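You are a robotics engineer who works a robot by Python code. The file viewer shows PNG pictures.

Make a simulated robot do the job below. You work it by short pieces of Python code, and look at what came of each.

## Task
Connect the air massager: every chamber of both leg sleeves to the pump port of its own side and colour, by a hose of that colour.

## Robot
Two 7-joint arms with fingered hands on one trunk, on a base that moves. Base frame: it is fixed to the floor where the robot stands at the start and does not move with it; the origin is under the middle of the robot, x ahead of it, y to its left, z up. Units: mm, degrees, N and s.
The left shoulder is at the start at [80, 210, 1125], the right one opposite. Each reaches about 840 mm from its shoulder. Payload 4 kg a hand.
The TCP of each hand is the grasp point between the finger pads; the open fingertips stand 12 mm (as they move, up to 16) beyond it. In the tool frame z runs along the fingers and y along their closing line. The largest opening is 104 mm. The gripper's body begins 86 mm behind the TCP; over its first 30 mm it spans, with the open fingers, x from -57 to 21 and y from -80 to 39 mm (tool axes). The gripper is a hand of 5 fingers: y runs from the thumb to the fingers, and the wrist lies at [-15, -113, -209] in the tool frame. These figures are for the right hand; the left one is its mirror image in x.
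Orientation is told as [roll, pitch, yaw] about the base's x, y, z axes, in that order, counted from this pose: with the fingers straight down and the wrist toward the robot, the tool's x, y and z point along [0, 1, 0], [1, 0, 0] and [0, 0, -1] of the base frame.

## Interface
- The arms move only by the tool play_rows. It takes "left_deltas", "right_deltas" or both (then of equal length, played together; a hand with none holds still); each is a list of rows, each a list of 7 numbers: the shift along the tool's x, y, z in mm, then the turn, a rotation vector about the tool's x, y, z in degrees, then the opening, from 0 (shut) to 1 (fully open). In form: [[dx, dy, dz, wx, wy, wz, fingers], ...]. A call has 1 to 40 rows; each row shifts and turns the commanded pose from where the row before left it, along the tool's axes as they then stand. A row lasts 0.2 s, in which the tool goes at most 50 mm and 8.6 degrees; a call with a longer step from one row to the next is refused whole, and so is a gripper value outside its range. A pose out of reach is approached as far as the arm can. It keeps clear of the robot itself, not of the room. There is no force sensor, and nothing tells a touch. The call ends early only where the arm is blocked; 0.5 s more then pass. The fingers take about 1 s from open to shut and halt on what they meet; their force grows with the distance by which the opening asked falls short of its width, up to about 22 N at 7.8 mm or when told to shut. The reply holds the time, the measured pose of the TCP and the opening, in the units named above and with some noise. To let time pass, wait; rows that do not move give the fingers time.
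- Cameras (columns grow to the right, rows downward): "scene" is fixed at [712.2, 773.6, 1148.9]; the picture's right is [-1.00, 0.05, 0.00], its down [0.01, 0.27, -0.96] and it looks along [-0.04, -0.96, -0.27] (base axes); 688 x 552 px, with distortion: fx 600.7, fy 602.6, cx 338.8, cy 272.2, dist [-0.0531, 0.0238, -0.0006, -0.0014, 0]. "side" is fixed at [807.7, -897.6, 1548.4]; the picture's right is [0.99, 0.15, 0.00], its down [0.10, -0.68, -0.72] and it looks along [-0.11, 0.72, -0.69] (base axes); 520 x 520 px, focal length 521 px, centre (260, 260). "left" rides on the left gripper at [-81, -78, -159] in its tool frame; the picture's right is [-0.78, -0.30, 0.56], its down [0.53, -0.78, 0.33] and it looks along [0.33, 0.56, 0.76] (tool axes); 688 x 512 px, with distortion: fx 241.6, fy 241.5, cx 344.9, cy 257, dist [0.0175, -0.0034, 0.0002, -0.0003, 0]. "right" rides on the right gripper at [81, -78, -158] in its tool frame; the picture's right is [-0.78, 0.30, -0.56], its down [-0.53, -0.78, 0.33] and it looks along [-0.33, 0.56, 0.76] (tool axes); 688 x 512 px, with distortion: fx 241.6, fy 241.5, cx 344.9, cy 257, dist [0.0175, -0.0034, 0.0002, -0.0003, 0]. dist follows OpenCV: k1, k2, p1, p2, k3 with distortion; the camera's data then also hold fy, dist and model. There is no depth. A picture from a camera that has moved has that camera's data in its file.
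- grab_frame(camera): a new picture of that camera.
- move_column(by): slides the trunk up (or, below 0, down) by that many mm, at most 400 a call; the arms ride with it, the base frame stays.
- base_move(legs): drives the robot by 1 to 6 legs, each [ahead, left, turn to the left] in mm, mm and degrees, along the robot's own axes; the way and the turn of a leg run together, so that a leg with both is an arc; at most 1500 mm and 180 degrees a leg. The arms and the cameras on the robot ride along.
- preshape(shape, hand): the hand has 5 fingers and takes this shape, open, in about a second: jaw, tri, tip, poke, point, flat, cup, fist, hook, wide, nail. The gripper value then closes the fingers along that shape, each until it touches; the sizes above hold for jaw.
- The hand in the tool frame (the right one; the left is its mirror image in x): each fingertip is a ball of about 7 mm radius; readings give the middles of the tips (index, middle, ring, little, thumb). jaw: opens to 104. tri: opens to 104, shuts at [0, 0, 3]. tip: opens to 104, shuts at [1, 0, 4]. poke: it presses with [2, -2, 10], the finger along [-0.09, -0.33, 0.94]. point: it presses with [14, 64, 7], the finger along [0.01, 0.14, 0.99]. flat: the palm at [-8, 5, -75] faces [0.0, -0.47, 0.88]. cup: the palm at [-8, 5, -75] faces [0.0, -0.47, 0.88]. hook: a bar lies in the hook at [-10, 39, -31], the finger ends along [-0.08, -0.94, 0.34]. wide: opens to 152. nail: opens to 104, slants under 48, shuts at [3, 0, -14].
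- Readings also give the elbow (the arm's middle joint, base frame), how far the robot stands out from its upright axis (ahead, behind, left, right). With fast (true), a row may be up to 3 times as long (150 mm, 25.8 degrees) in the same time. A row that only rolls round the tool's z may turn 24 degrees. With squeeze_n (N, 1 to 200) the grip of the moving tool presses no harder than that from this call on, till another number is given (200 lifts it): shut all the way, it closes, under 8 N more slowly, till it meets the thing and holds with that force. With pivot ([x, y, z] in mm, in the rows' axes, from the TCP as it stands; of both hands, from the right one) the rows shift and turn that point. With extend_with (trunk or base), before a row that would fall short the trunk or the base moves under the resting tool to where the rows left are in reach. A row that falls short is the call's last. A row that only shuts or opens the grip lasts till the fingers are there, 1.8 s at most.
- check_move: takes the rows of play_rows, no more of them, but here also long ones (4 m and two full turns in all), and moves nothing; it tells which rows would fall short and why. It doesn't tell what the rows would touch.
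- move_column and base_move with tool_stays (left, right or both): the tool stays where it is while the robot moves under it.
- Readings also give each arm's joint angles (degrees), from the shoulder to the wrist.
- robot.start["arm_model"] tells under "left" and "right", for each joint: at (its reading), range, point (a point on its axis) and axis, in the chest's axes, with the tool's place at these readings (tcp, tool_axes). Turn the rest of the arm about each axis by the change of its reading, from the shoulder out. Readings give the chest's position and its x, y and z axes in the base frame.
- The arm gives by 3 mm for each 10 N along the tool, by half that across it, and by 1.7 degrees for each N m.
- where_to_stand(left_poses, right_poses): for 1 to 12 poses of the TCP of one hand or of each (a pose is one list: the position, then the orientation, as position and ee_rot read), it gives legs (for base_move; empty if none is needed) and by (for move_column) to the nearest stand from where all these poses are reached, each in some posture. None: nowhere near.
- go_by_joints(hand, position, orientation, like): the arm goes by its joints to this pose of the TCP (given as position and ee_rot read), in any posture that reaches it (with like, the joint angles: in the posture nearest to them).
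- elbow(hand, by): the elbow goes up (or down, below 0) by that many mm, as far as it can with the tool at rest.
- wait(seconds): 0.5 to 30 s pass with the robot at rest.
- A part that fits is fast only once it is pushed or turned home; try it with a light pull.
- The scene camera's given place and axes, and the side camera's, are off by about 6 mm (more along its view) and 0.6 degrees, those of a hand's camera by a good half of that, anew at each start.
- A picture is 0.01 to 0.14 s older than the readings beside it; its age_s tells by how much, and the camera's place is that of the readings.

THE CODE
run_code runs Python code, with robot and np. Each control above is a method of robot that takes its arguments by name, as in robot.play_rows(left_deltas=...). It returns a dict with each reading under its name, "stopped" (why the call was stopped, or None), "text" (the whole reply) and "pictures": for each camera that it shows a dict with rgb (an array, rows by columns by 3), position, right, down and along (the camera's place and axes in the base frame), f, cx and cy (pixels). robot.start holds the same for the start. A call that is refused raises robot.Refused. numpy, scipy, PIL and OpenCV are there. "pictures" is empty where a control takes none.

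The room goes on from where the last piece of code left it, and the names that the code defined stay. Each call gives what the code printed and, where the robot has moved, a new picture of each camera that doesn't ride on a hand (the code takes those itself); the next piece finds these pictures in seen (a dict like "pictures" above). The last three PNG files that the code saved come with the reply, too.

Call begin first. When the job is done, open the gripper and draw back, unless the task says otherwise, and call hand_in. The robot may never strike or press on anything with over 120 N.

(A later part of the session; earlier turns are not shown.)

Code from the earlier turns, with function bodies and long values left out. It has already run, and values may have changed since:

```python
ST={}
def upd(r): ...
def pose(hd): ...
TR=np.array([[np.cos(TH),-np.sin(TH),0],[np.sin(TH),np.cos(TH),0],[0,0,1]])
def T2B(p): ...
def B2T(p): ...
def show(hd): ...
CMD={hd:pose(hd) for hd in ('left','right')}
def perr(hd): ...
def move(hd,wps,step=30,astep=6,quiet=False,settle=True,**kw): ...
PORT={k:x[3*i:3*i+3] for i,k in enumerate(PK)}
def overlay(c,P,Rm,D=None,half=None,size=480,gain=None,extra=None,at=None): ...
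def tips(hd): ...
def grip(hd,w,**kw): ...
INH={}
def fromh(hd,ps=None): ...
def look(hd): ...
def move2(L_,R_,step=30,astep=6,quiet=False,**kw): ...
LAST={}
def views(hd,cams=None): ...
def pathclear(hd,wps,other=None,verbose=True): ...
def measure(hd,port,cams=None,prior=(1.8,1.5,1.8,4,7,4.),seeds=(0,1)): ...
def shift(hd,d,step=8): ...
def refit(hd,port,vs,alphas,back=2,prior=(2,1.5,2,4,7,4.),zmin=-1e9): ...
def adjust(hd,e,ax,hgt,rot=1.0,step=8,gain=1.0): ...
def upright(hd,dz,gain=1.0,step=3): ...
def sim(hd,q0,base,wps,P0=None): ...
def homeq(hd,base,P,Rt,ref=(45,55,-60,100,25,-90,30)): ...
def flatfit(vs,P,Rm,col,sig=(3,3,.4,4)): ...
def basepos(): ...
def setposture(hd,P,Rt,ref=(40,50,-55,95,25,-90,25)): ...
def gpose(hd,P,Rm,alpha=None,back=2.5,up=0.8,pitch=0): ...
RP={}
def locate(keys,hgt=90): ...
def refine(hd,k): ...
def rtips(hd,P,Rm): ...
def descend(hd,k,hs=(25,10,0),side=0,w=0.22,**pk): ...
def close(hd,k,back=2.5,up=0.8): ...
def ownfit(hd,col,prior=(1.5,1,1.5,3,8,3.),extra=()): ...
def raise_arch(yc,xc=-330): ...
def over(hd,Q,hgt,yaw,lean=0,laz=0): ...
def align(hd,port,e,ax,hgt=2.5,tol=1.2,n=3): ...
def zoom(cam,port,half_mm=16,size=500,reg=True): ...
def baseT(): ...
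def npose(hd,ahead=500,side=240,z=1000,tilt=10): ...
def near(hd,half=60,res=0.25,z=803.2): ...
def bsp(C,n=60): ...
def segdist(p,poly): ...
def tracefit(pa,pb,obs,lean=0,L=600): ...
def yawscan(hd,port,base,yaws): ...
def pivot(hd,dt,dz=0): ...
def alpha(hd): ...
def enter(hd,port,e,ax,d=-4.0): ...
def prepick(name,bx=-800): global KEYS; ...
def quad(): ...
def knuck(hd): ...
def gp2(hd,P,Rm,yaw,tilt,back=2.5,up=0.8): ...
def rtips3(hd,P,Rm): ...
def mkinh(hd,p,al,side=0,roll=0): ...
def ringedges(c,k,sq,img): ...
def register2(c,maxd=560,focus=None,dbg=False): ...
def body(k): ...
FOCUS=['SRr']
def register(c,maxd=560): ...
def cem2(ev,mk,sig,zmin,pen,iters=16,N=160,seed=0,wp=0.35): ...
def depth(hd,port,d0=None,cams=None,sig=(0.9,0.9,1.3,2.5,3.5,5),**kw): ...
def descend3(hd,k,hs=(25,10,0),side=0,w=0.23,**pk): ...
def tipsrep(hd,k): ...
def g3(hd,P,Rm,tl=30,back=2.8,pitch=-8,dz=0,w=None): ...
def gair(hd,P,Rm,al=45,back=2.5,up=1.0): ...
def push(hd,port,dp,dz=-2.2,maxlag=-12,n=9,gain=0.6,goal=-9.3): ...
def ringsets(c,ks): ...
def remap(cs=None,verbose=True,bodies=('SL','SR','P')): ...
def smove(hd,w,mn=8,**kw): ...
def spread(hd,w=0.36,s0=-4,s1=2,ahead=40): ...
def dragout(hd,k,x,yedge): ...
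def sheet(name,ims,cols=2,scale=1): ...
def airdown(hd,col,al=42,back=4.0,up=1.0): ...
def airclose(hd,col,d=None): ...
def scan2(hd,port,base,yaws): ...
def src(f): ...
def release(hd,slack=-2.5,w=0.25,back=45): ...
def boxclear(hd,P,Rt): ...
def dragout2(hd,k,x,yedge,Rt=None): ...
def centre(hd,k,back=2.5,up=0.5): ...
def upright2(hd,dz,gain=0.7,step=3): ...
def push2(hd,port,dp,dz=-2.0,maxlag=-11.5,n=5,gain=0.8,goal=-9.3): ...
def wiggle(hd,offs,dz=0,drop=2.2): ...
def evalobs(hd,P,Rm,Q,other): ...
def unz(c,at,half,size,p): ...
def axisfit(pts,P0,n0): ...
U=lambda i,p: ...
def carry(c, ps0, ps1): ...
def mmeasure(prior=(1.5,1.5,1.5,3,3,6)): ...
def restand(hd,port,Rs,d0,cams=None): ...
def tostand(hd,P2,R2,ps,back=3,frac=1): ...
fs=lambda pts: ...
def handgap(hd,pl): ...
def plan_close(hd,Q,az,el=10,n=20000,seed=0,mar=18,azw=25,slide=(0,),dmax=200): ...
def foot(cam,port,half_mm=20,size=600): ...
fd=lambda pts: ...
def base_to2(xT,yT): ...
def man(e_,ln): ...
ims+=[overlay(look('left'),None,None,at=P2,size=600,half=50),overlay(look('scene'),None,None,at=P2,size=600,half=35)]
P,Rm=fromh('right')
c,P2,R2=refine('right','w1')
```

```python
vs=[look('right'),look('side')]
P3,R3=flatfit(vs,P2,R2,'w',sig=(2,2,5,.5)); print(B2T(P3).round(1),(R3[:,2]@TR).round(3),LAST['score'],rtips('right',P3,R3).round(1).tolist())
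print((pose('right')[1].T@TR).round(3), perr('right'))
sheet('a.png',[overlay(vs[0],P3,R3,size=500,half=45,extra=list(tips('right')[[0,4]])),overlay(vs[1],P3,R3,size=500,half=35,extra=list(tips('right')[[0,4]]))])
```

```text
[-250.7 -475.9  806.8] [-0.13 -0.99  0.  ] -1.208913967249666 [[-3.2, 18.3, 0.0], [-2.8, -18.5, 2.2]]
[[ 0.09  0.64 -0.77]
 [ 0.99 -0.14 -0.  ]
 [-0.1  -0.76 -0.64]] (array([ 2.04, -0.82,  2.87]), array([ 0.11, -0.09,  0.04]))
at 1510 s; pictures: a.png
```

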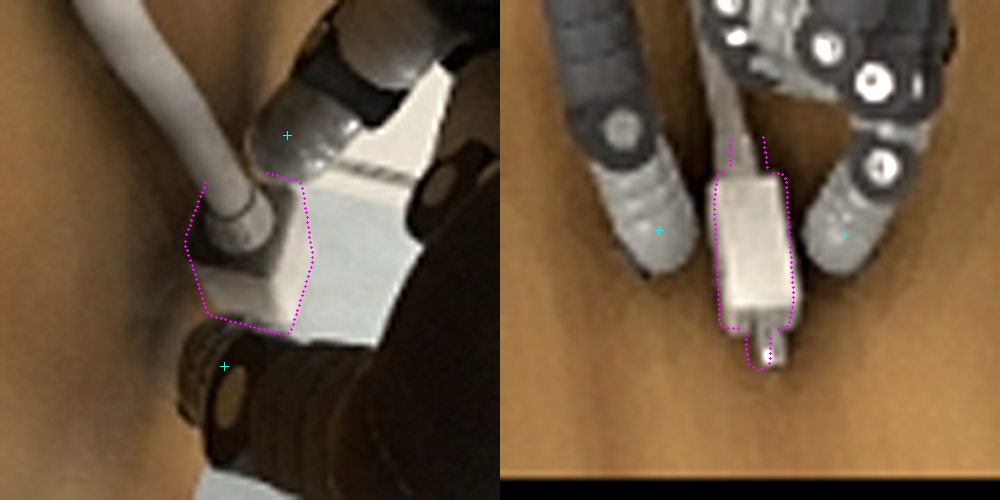

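```python
P3,R3=flatfit(vs,P2,R2,'w',sig=(2,2,.5,5)); print(B2T(P3).round(1),(R3[:,2]@TR).round(3),LAST['score'],rtips('right',P3,R3).round(1).tolist())
ims=[overlay(vs[0],P3,R3,size=500,half=45,extra=list(tips('right')[[0,4]])),overlay(vs[1],P3,R3,size=500,half=35,extra=list(tips('right')[[0,4]]))]
RP['right']=(P3,R3)
shift('right',(0,0,3),step=3)
P,Rt=gpose('right',P3,R3,pitch=-1.5,up=1.5)
move('right',[(P+[0,0,2]+perr('right')[0],Rt)],step=4,astep=2,quiet=True)
print(perr('right'))
vs=[look('right'),look('side')]
P3,R3=flatfit(vs,P3,R3,'w',sig=(1.5,1.5,.5,3)); print(B2T(P3).round(1),(R3[:,2]@TR).round(3),LAST['score'],rtips('right',P3,R3).round(1).tolist())
ims+=[overlay(vs[0],P3,R3,size=500,half=45,extra=list(tips('right')[[0,4]])),overlay(vs[1],P3,R3,size=500,half=35,extra=list(tips('right')[[0,4]]))]
sheet('a.png',ims)
```

```text
[-250.6 -475.9  806.9] [-0.01 -1.    0.  ] 5.9167031007058375 [[-1.1, 18.4, -0.0], [-4.8, -18.2, 2.1]]
(array([1.  , 0.49, 2.3 ]), array([ 0.07, -0.29,  0.02]))
[-250.7 -475.7  806.3] [-0.01 -1.    0.  ] 4.2531434532019645 [[-1.3, 19.1, 2.4], [-1.6, -19.6, 2.9]]
at 1512 s; pictures: scene, side, a.png
```

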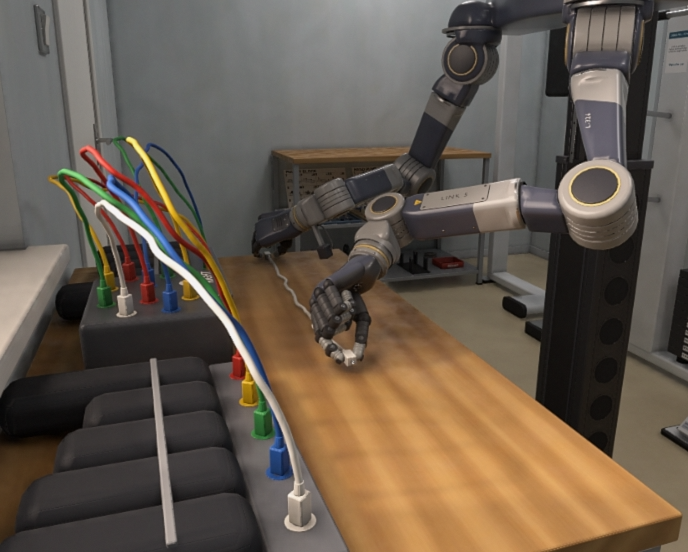

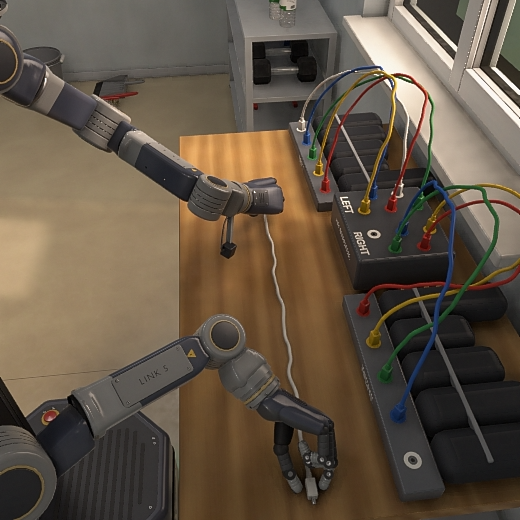

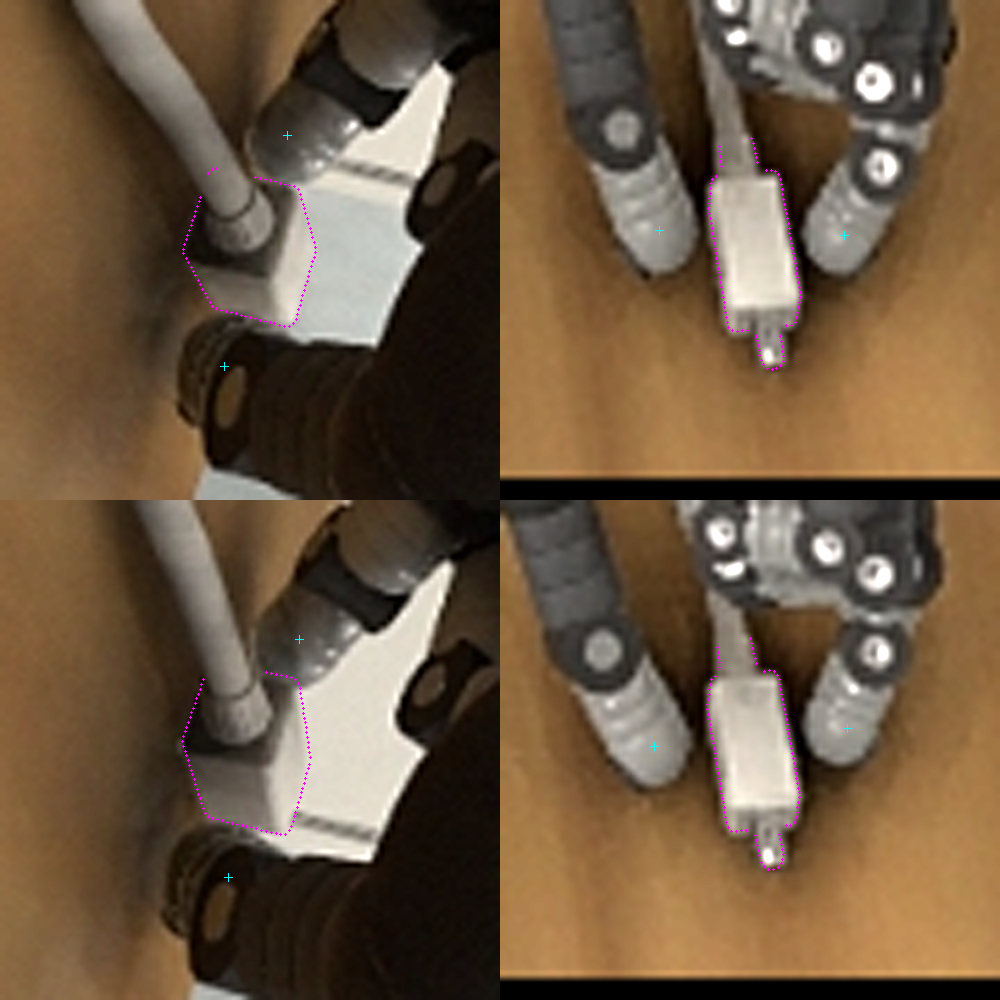

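```python
LAST['right']=(P3,R3); RP['right']=(P3,R3)
close('right','w1',up=1.2)
ims=ownfit('right','w',extra=('side',))
sheet('a.png',ims,cols=3)
```

```text
w1 w 7.4 [1.0, 10.6, 4.2] [-0.6, -12.2, 1.1]
right inh [-2.  -1.9  7.6] al 51 side 1 lean [-0. 89.] sc 0 w 7.4
at 1515 s; pictures: scene, side, a.png
```

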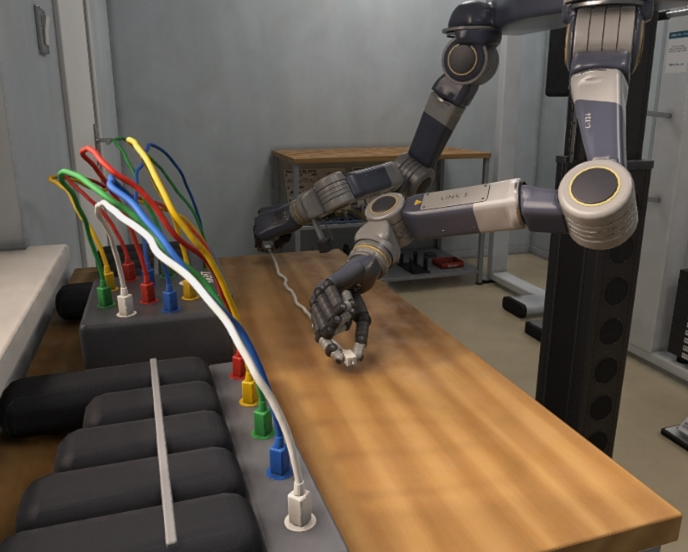

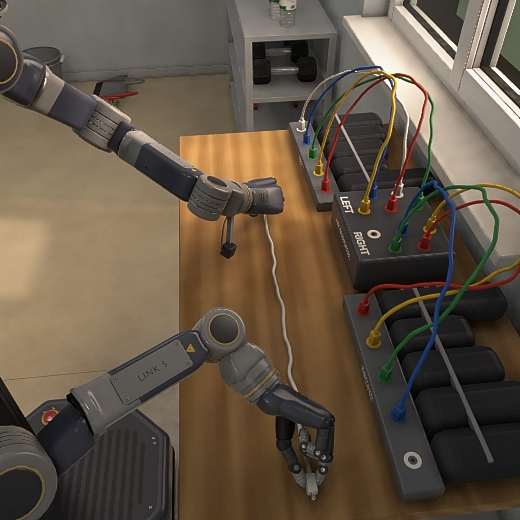

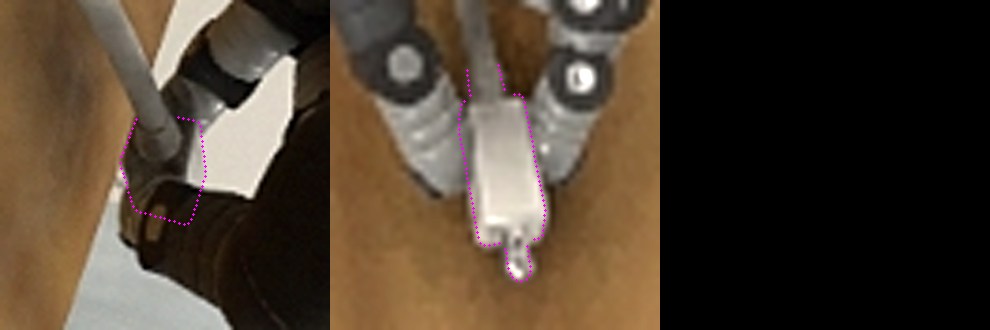

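```python
P,Rm=fromh('right')
ims=[overlay(look(n),None,None,at=P,size=600,half=h,extra=list(tips('right')[[0,4]])) for n,h in (('right',50),('side',30))]
sheet('a.png',ims,cols=2)
upd(robot.wait(seconds=0.5))
print(ST['right_width'],ST['right_fingertips'],ST['left_width'],ST['left_fingertips'])
print(rtips('right',P,Rm).round(1), (Rm.T@TR).round(2), B2T(P).round(1))
print([k for k in ST])
```

```text
7.4 [[1.0, 10.6, 4.2], [-8.5, -2.2, -58.1], [-25.3, -4.9, -65.0], [-37.1, -6.8, -70.9], [-0.6, -12.2, 1.1]] 12.8 [[-1.2, 11.4, 3.0], [7.9, -2.1, -58.9], [25.2, -4.0, -65.5], [36.9, -5.6, -70.8], [1.4, -11.2, 1.5]]
[[ -4.3  12.6   0. ]
 [ -6.2 -10.2   2.8]] [[ 0.04  0.02 -1.  ]
 [ 1.    0.    0.04]
 [ 0.01 -1.   -0.02]] [-252.3 -475.8  821.4]
['stopped', 'text', 'time', 'left_position', 'left_ee_rot', 'left_width', 'left_shape', 'left_fingertips', 'left_joint angles', 'left_elbow', 'right_position', 'right_ee_rot', 'right_width', 'right_shape', 'right_fingertips', 'right_joint angles', 'right_elbow', 'trunk travel left (down, up)', 'robot x, y, heading', 'stands out', 'chest position', 'chest axes', 'arm_model', "left joints allow a turn about the tool's z of", "right joints allow a turn about the tool's z of"]
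at 1516 s; pictures: scene, side, a.png
```

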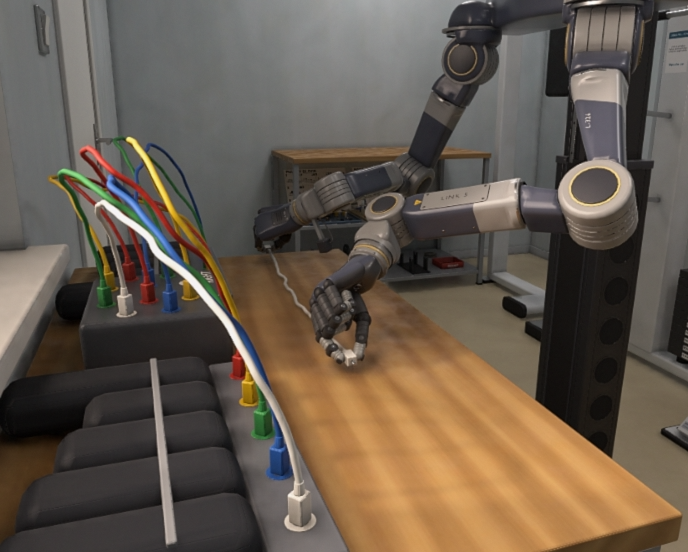

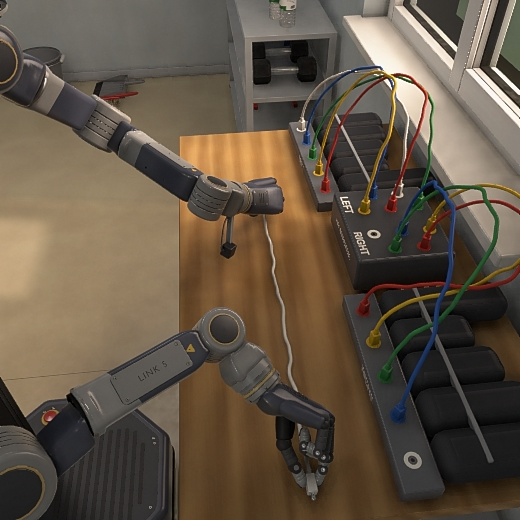

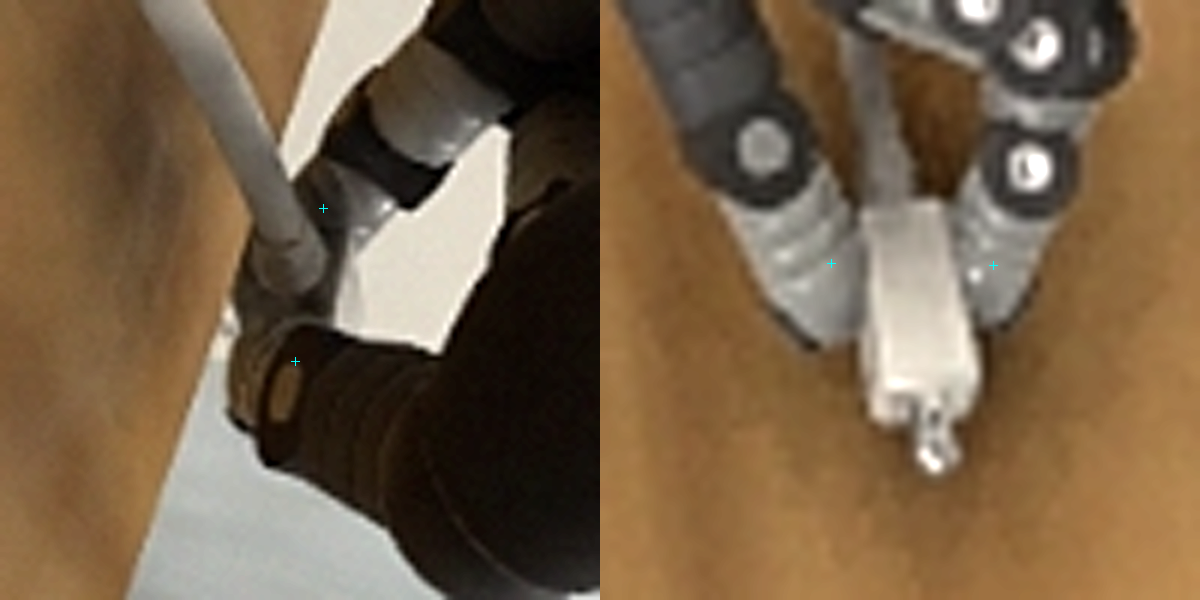

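```python
raise_arch(-165,xc=-300)
for h_ in CMD: print(h_,ST[h_+'_width'],ST[h_+'_fingertips'][0],ST[h_+'_fingertips'][4])
ims=ownfit('left','w',extra=('right','side','scene'))+ownfit('right','w',extra=('left','side','scene'))
sheet('a.png',ims,cols=4)
```

```text
left T [-302.44   39.23 1042.6 ] rpy [-39.8  -0.1  34.7] w 13.0 q [ 66.  29. -52. 122.  43. -84.  46.] elb [-654.  175.  967.]
  err [ 2.17  1.36 -2.6 ] [-0.22 -0.03 -0.  ]
right T [-301.42 -368.68 1039.  ] rpy [39.4  0.2 -5.2] w 7.2 q [ 52.  23. -35. 122.  39. -90.  38.] elb [-640. -462.  953.]
  err [ 1.71 -0.92  1.  ] [ 0.58 -0.25 -0.1 ]
left 13.0 [-1.2, 11.4, 3.0] [-0.2, -12.0, 2.7]
right 7.2 [1.0, 10.6, 4.2] [-0.7, -11.8, 2.8]
left inh [0.5 1.  5.9] al 45 side -1 lean [ 3. -5.] sc 3 w 13.0
right inh [-2.  -1.8  8.1] al 56 side -1 lean [-1. -6.] sc 3 w 7.2
at 1522 s; pictures: scene, side, a.png
```

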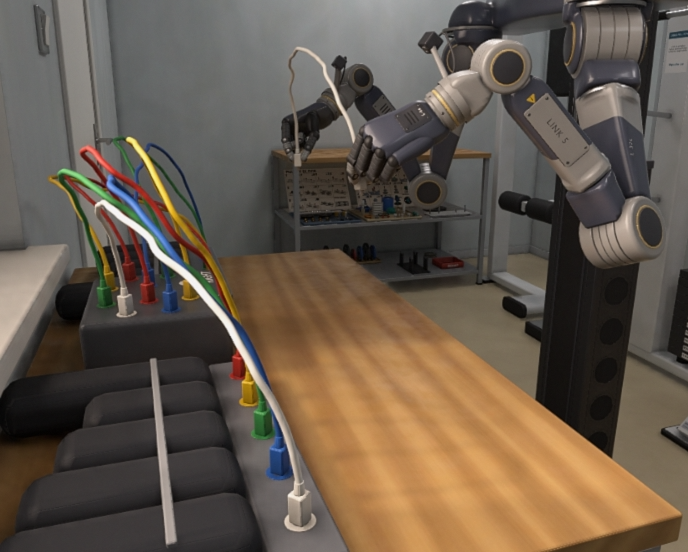

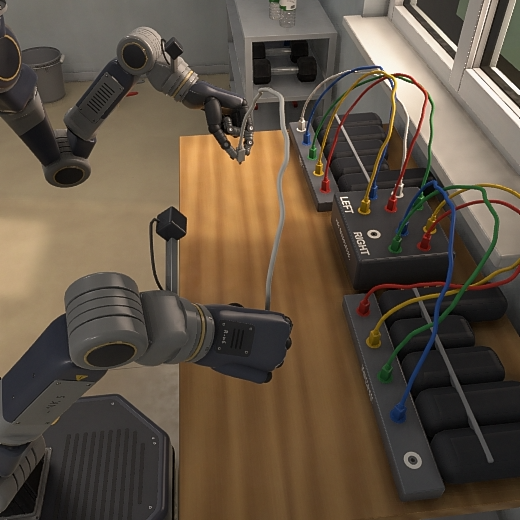

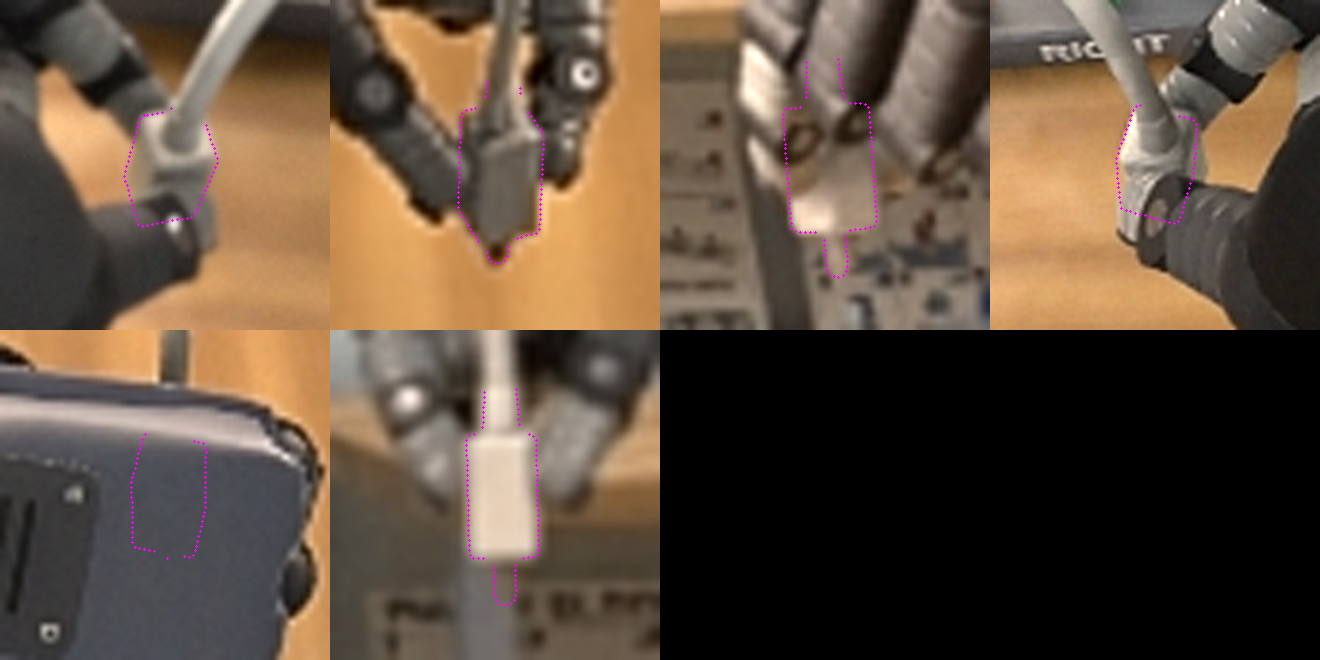

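```python
base_to2(-742,-190)
remap()
print(B2T(PORT['PRw']).round(1),B2T(PORT['SRw']).round(1))
yawscan('left','PRw',baseT(),[40,50,60,70,80,90])
yawscan('right','SRw',baseT(),[-70,-55,-40,-25,-10])
show('left');show('right')
```

```text
[-741.01 -187.81    0.  ] [281.9, -422.7, 14.9]
SL 7 shift [-0.2 -0.1] turn -0.08 rad 0.01; SR 5 shift [-0.  -0.1] turn 0.05 rad 0.13; P 16 shift [-0.2  0. ] turn 0.04 rad -0.02; 
[-51.2 -38.  885.4] [-103.2 -462.6  829. ]
  PRw 40 hose -2 (PLy,4) box 4 (5) ik err 0.0 margin 69 [ 25.  35. -44.  71.   6. -43.  79.]
  PRw 50 hose 5 (PLy,4) box 7 (5) ik err 0.0 margin 66 [ 17.  33. -38.  72. -10. -49.  94.]
  PRw 60 hose 14 (PLy,4) box 11 (4) ik err 0.0 margin 59 [  9.  32. -32.  71. -23. -56. 107.]
  PRw 70 hose 18 (PLy,3) box 11 (4) ik err 0.0 margin 51 [ -1.  34. -25.  67. -33. -64. 117.]
  PRw 80 hose 24 (PLy,3) box 12 (4) ik err 0.0 margin 45 [-10.  37. -17.  60. -41. -70. 126.]
  PRw 90 hose 23 (PRg,1) box 14 (4) ik err 0.0 margin 37 [-18.  42.  -8.  51. -49. -76. 135.]
  SRw -70 hose 36 (PRb,2) box 17 (3) ik err 0.0 margin 54 [ 21.  26. -30.  74. -22. -61.  97.]
  SRw -55 hose 40 (PRb,1) box 7 (3) ik err 0.0 margin 63 [ 31.  26. -35.  75.  -6. -52.  76.]
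  SRw -40 hose 44 (PRb,1) box -2 (3) ik err 0.0 margin 68 [ 38.  28. -37.  73.  15. -47.  50.]
  SRw -25 hose 48 (PRb,1) box -9 (3) ik err 0.0 margin 64 [ 41.  33. -37.  66.  38. -48.  23.]
  SRw -10 hose 52 (PRb,1) box -11 (4) ik err 0.0 margin 53 [ 40.  40. -36.  55.  57. -53.  -2.]
left T [-271.72   13.7  1041.7 ] rpy [-40.    0.1  34.8] w 13.0 q [ 66.  29. -52. 122.  43. -84.  46.] elb [-626.  149.  967.]
right T [-270.98 -395.69 1039.2 ] rpy [39.9  0.  -5.2] w 7.0 q [ 53.  23. -35. 122.  39. -90.  38.] elb [-610. -485.  952.]
at 1524 s; pictures: scene, side
```

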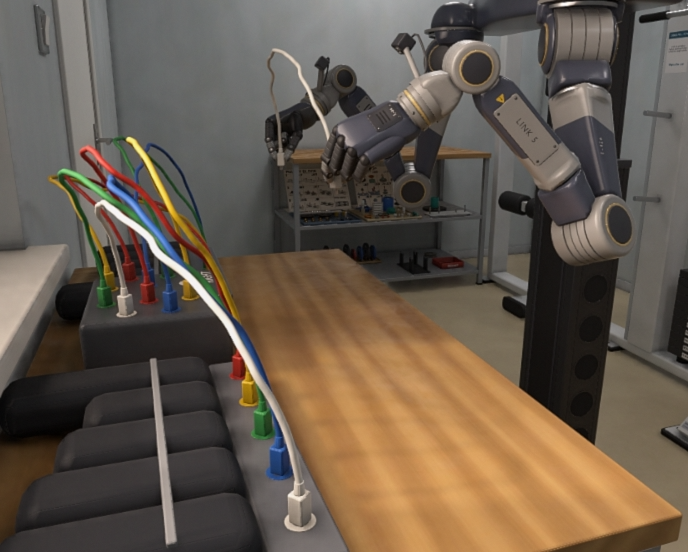

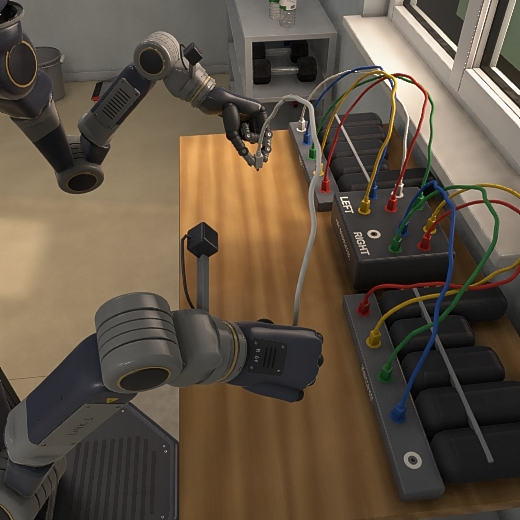

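```python
print({k:B2T(PORT[k]).round(1).tolist() for k in PORT if k[:2] in('SR','PR')})
L1=over('left',T2B((-150,-20,0)),965,55,4,0); R1=over('right',T2B((-255,-395,0)),950,-15,4,0)
print(pathclear('left',[L1],other=R1),pathclear('right',[R1],other=L1))
move2(L1,R1,step=20,astep=4)
L2=over('left',PORT['PRw'],30,70,2,0); R2=over('right',T2B((-235,-390,0)),900,-10,4,0)
print(pathclear('left',[L2],other=R2),pathclear('right',[R2],other=L2))
for h_ in CMD: print(h_,ST[h_+'_width'],ST[h_+'_fingertips'][0],ST[h_+'_fingertips'][4])
sheet('b.png',[look('left')['rgb'],look('right')['rgb']],cols=2)
```

```text
{'PRw': [-51.2, -38.0, 885.4], 'PRb': [4.9, -38.0, 885.6], 'PRy': [60.9, -37.9, 885.5], 'PRg': [-23.1, -84.0, 885.5], 'PRr': [32.9, -83.9, 885.4], 'SRr': [-102.9, -182.4, 829.8], 'SRy': [-102.9, -252.4, 829.7], 'SRg': [-103.0, -322.6, 829.4], 'SRb': [-103.1, -392.5, 829.2], 'SRw': [-103.2, -462.6, 829.0]}
 clearance (93, 0, array([-152.,  -19.,  993.])) joint margin 26 q2min 28 q end [ 34.  33. -55. 103.  -5. -79.  96.]
 clearance (129, 3, array([-252., -398.,  981.])) joint margin 27 q2min 23 q end [ 51.  23. -39. 111.  37. -86.  29.]
93 129
left T [-151.44  -20.03  993.8 ] rpy [-41.7   0.8  69.7] w 13.0 q [ 33.  33. -54. 103.  -5. -80.  96.] elb [-546.  120.  979.]
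  err [-0.68  1.2  -1.21] [-0.23 -0.14  0.06]
right T [-250.63 -398.13  981.2 ] rpy [32.6  3.1  0.1] w 7.0 q [ 51.  23. -38. 112.  36. -87.  29.] elb [-609. -485.  952.]
  err [-1.24 -0.43 -0.58] [ 0.23  0.15 -0.11]
 clearance (26, 3, array([-54., -38., 943.])) joint margin 37 q2min 35 q end [ 13.  45. -51.  70. -16. -75. 122.]
 clearance (91, 3, array([-232., -393.,  931.])) joint margin 32 q2min 21 q end [ 50.  21. -39. 101.  39. -78.  19.]
26 91
left 13.0 [-1.2, 11.4, 3.0] [-0.2, -12.0, 2.7]
right 7.0 [1.0, 10.6, 4.2] [-0.7, -11.8, 2.8]
at 1528 s; pictures: scene, side, b.png
```

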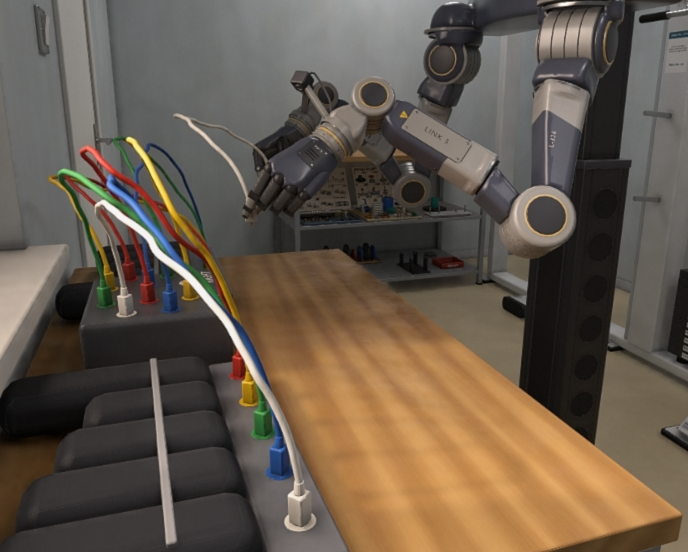

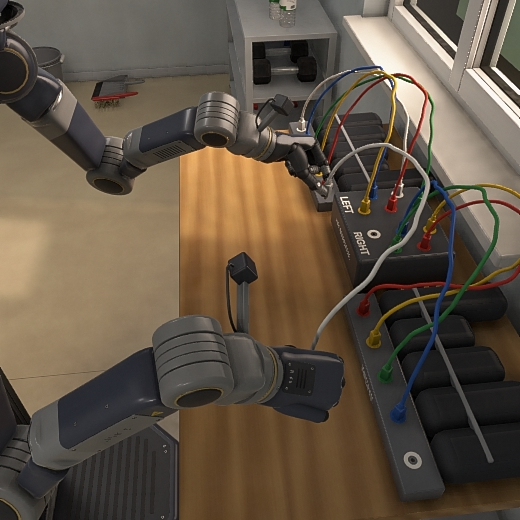

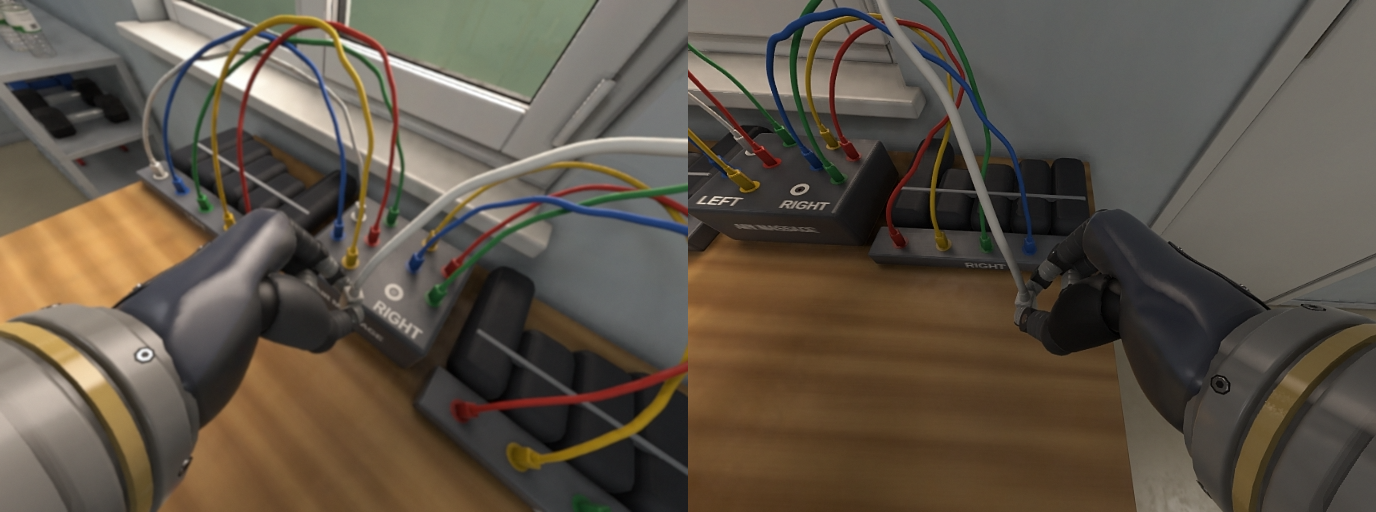

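```python
FOCUS[0]='PRw'; LAST['cams']=('left','right','side'); vs=views('left')
e,ax=refit('left','PRw',vs,[48,38,28,18])
ims=[overlay(c,LAST['P'],LAST['R'],size=400) for c in vs]
ims+=ownfit('right','w',extra=('scene',))
sheet('a.png',ims,cols=3)
```

```text
[(5, 48), (5, 38), (2, 28), (1, 18)]
PRw tip [-100.1   15.4   82.4] lean [ 5.3 -0.3] | inh [-1.3 -0.5  5.2] al 44 sc 5 sp 0.0 w 13.0 lag [-0.4  1.3 -1.2]
right inh [-1.3 -2.   8.8] al 52 side 1 lean [4. 5.] sc -1 w 7.0
at 1529 s; pictures: a.png
```

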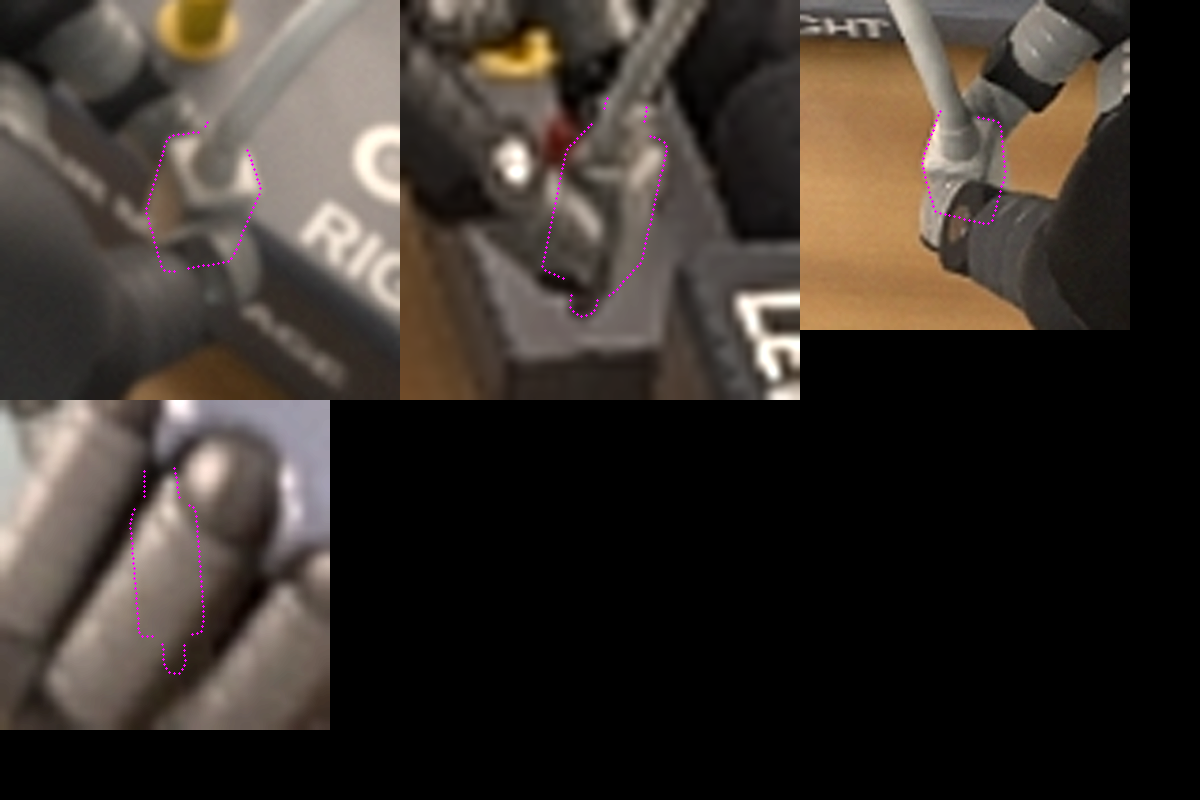

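```python
L2=over('left',PORT['PRw'],16,70,0,0); R2=over('right',T2B((-240,-375,0)),905,-10,0,0)
print(pathclear('left',[L2],other=R2),pathclear('right',[R2],other=L2))
move2(L2,R2,step=18,astep=4,quiet=True)
e,ax=measure('left','PRw',cams=('left','right','side'))
ims=[overlay(c,LAST['P'],LAST['R'],size=500,extra=[PORT['PRw']]) for c in LAST['views']]
sheet('a.png',ims,cols=3)
sheet('b.png',[look('left')['rgb'],look('right')['rgb']],cols=2)
```

```text
clearance (21, 3, array([-55., -36., 927.])) joint margin 38 q2min 34 q end [ 14.  41. -52.  70. -21. -71. 126.]
 clearance (99, 3, array([-239., -380.,  936.])) joint margin 33 q2min 17 q end [ 52.  17. -38. 103.  42. -75.  17.]
21 99
PRw tip [-0.5  2.8 16.4] lean [-2.1 -4.7] | inh [-1.7 -0.8  3.5] al 44 sc -0 sp 0.0 w 12.6 lag [-0.5  0.7  0.9]
at 1532 s; pictures: scene, side, a.png, b.png
```

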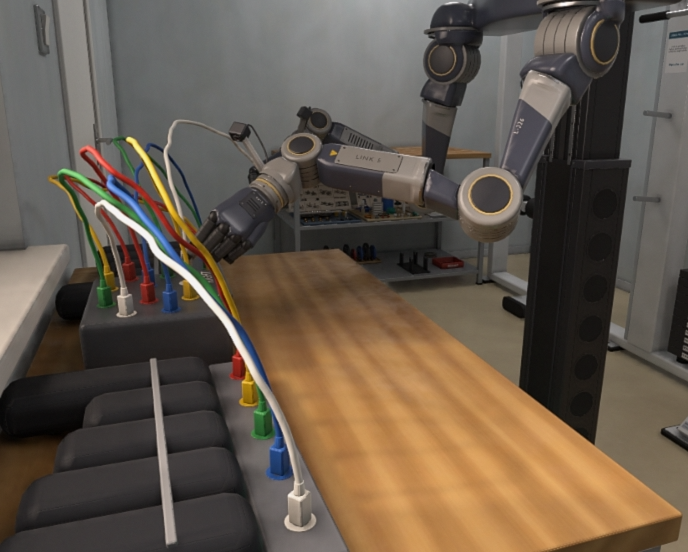

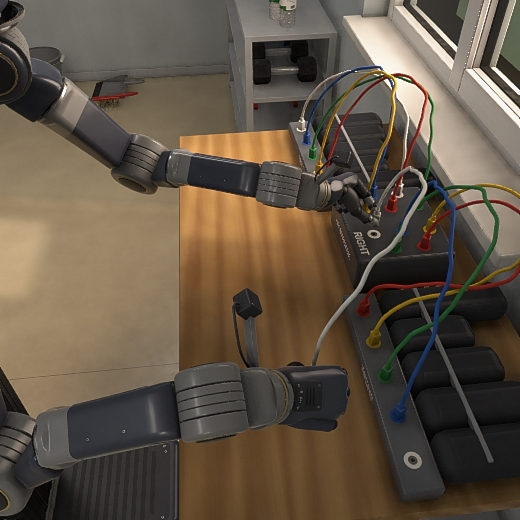

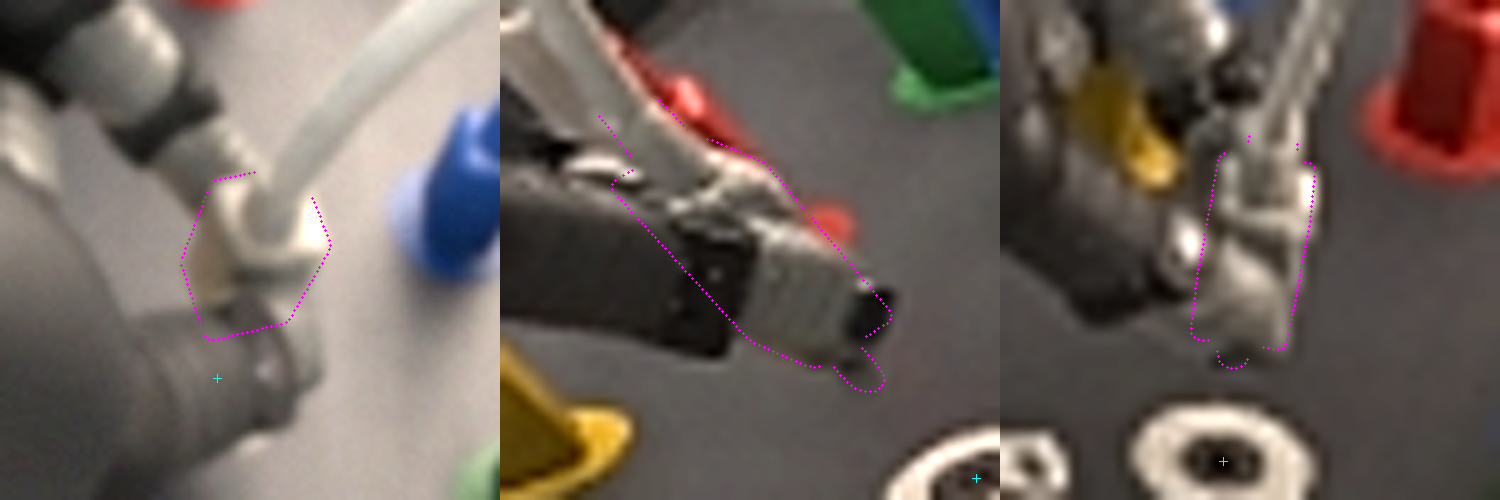

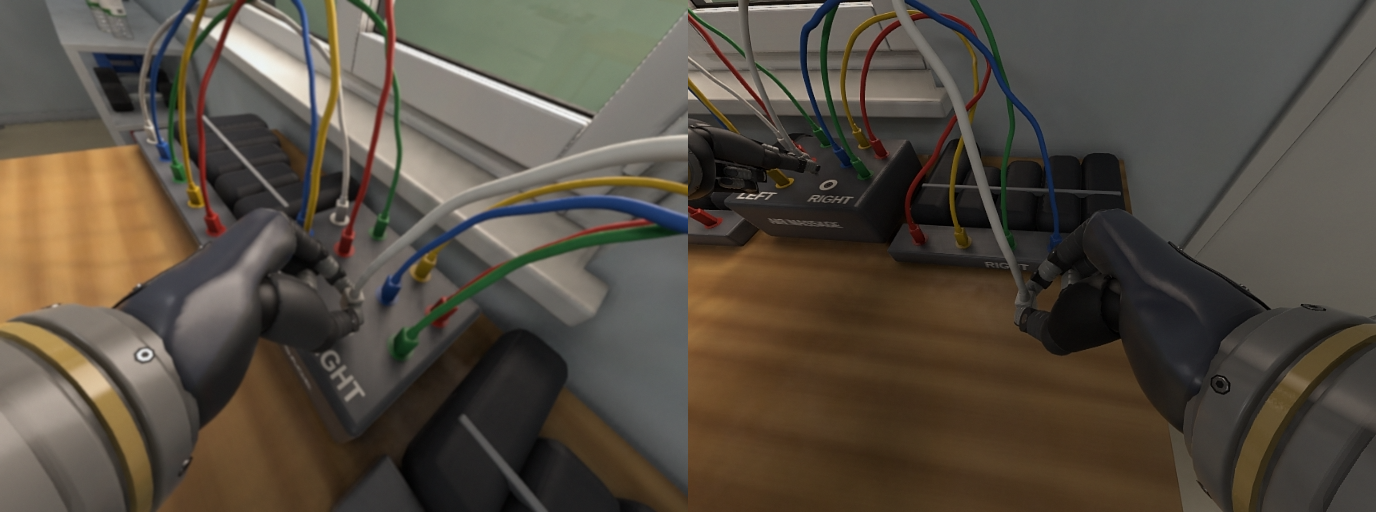

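```python
Q=PORT['PRw']
print('now',evalobs('right',*CMD['right'],Q,CMD['left']))
for (x,y,z,yw) in [(-230,-330,830,-10),(-200,-330,830,-10),(-200,-300,830,0),(-210,-300,825,-25),(-200,-320,825,-40),(-230,-300,825,-40),(-190,-340,825,10)]:
    pl=over('right',T2B((x,y,0)),z,yw,0,0); print((x,y,z,yw),evalobs('right',*pl,Q,CMD['left']))
```

```text
now {'az': -127, 'el': 27, 'd': 506, 'uv': array([-0.86, -0.31]), 'cl': 99, 'i': 3, 'own': 51, 'q': array([ 52.,  16., -38., 103.,  42., -75.,  17.]), 'e': np.float64(0.0), 'arm': 171}
(-230, -330, 830, -10) {'az': -129, 'el': 20, 'd': 437, 'uv': array([-0.93, -0.5 ]), 'cl': 41, 'i': 0, 'own': 51, 'q': array([ 45.,   9., -38.,  95.,  36., -61.,  13.]), 'e': np.float64(0.0), 'arm': 141}
(-200, -330, 830, -10) {'az': -126, 'el': 21, 'd': 420, 'uv': array([-1.  , -0.44]), 'cl': 41, 'i': 0, 'own': 51, 'q': array([ 42.,  16., -40.,  89.,  38., -58.,  17.]), 'e': np.float64(0.0), 'arm': 135}
(-200, -300, 830, 0) {'az': -127, 'el': 22, 'd': 405, 'uv': array([-0.73, -0.52]), 'cl': 41, 'i': 0, 'own': 51, 'q': array([ 40.,  21., -44.,  84.,  47., -59.,  10.]), 'e': np.float64(0.0), 'arm': 134}
(-210, -300, 825, -25) {'az': -132, 'el': 22, 'd': 389, 'uv': array([-1.21, -0.31]), 'cl': 36, 'i': 0, 'own': 51, 'q': array([ 38.,   6., -43.,  97.,  13., -51.,  42.]), 'e': np.float64(0.0), 'arm': 141}
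(-200, -320, 825, -40) {'az': -131, 'el': 23, 'd': 381, 'uv': array([-1.73,  0.01]), 'cl': 36, 'i': 0, 'own': 51, 'q': array([ 35.,   5., -44.,  97.,  -7., -52.,  67.]), 'e': np.float64(0.0), 'arm': 143}
(-230, -300, 825, -40) {'az': -137, 'el': 22, 'd': 387, 'uv': array([-1.54, -0.13]), 'cl': 36, 'i': 0, 'own': 51, 'q': array([ 38.,  -2., -48., 102., -12., -51.,  67.]), 'e': np.float64(0.0), 'arm': 148}
(-190, -340, 825, 10) {'az': -120, 'el': 20, 'd': 435, 'uv': array([-0.68, -0.6 ]), 'cl': 25, 'i': 4, 'own': 51, 'q': array([ 43.,  31., -44.,  71.,  63., -64.,  -6.]), 'e': np.float64(0.0), 'arm': 137}
at 1532 s; pictures: none, as the robot has not moved
```

```python
pl=over('right',T2B((-210,-335,0)),845,-5,0,0)
smove('right',[pl],step=18,astep=4)
adjust('left',e,ax,7,rot=0.5,gain=0.7,step=5)
e,ax=measure('left','PRw')
ims=[overlay(c,LAST['P'],LAST['R'],size=500,extra=[PORT['PRw']]) for c in LAST['views']]
ims+=[foot('right','PRw',25,500),foot('side','PRw',25,500),foot('scene','PRw',25,500)]
sheet('a.png',ims,cols=3)
```

```text
clearance (56, 0, array([-208., -340.,  876.])) joint margin 43 q2min 16 q end [ 45.  18. -41.  90.  44. -63.  12.]
PRw tip [0.4 1.7 6.9] lean [-0.8 -4.1] | inh [-1.2 -0.2  3.1] al 44 sc -0 sp 0.0 w 12.6 lag [-1.1  0.1  1.2]
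at 1534 s; pictures: scene, side, a.png
```

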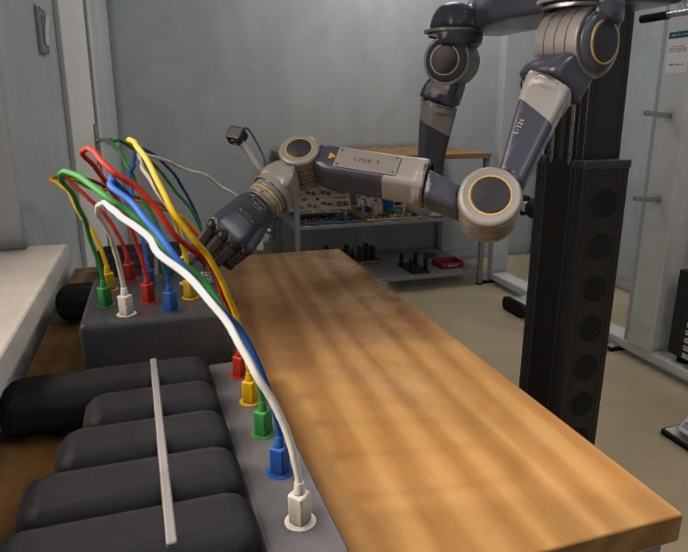

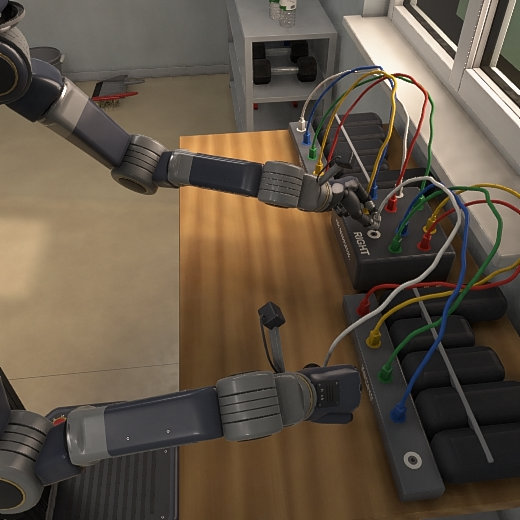

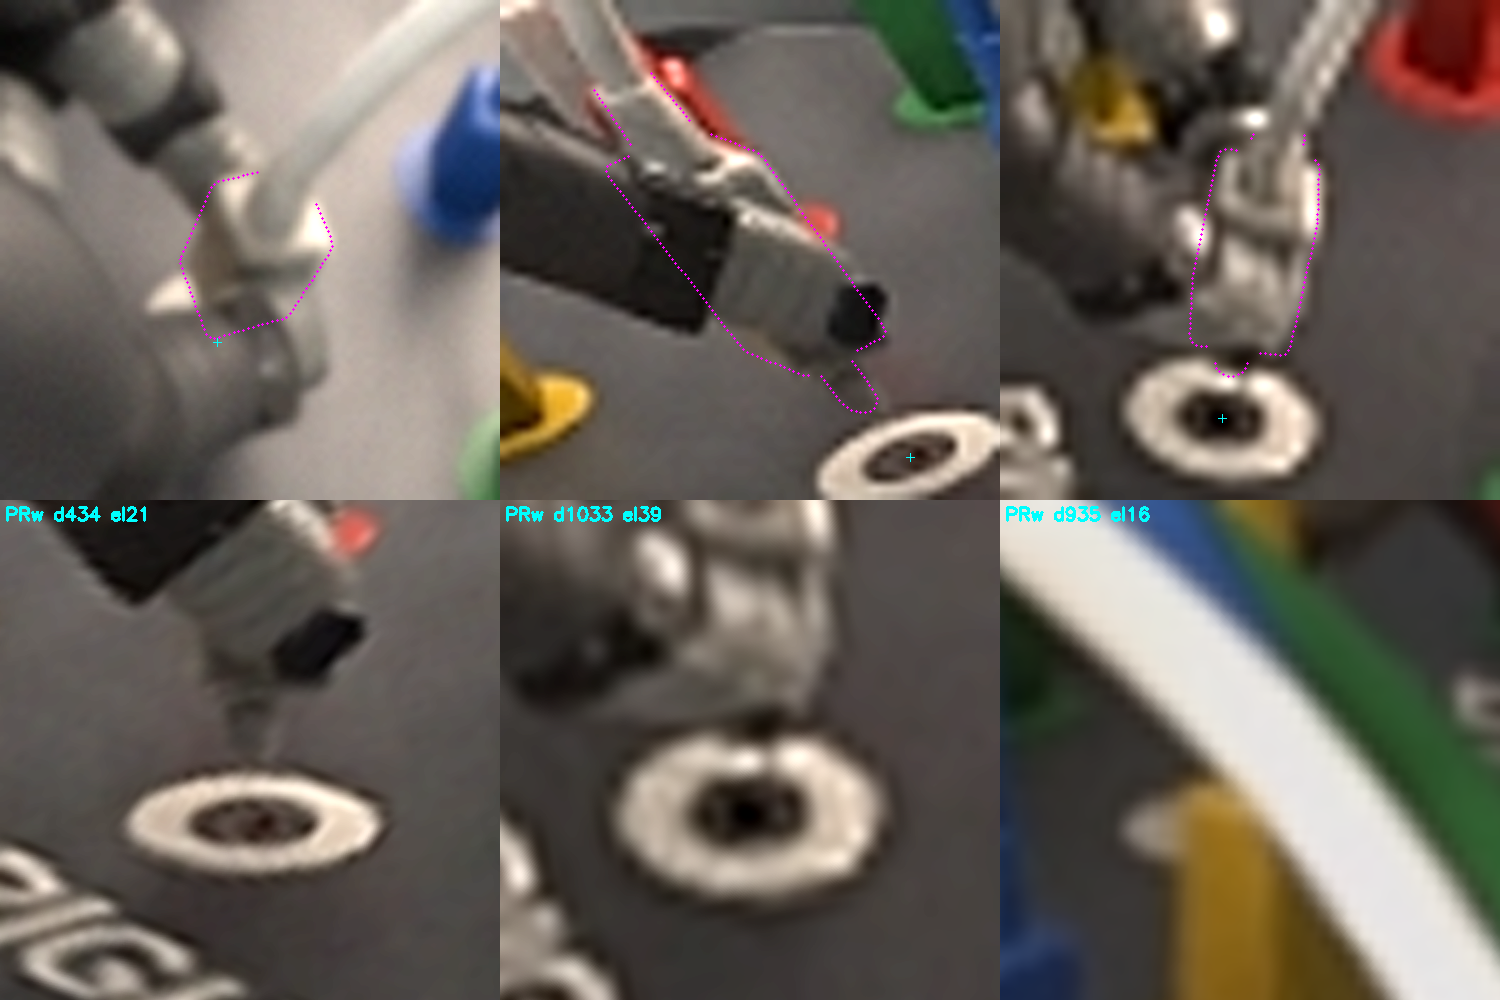

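```python
adjust('left',e+TR@np.array([0.4,0.2,0]),ax,2.5,rot=0.5,gain=0.9,step=4)
e,ax=measure('left','PRw')
ims=[overlay(c,LAST['P'],LAST['R'],size=500,extra=[PORT['PRw']]) for c in LAST['views']]
ims+=[foot('right','PRw',20,500),foot('side','PRw',20,500)]
sheet('a.png',ims,cols=3); print(knuck('left'))
```

```text
PRw tip [0.7 1.6 1.9] lean [-2.2 -4.1] | inh [-0.4  0.9  4.7] al 45 sc 4 sp 0.0 w 12.6 lag [-1.1  0.2  0.5]
(np.float64(18.6), 4)
at 1535 s; pictures: scene, side, a.png
```

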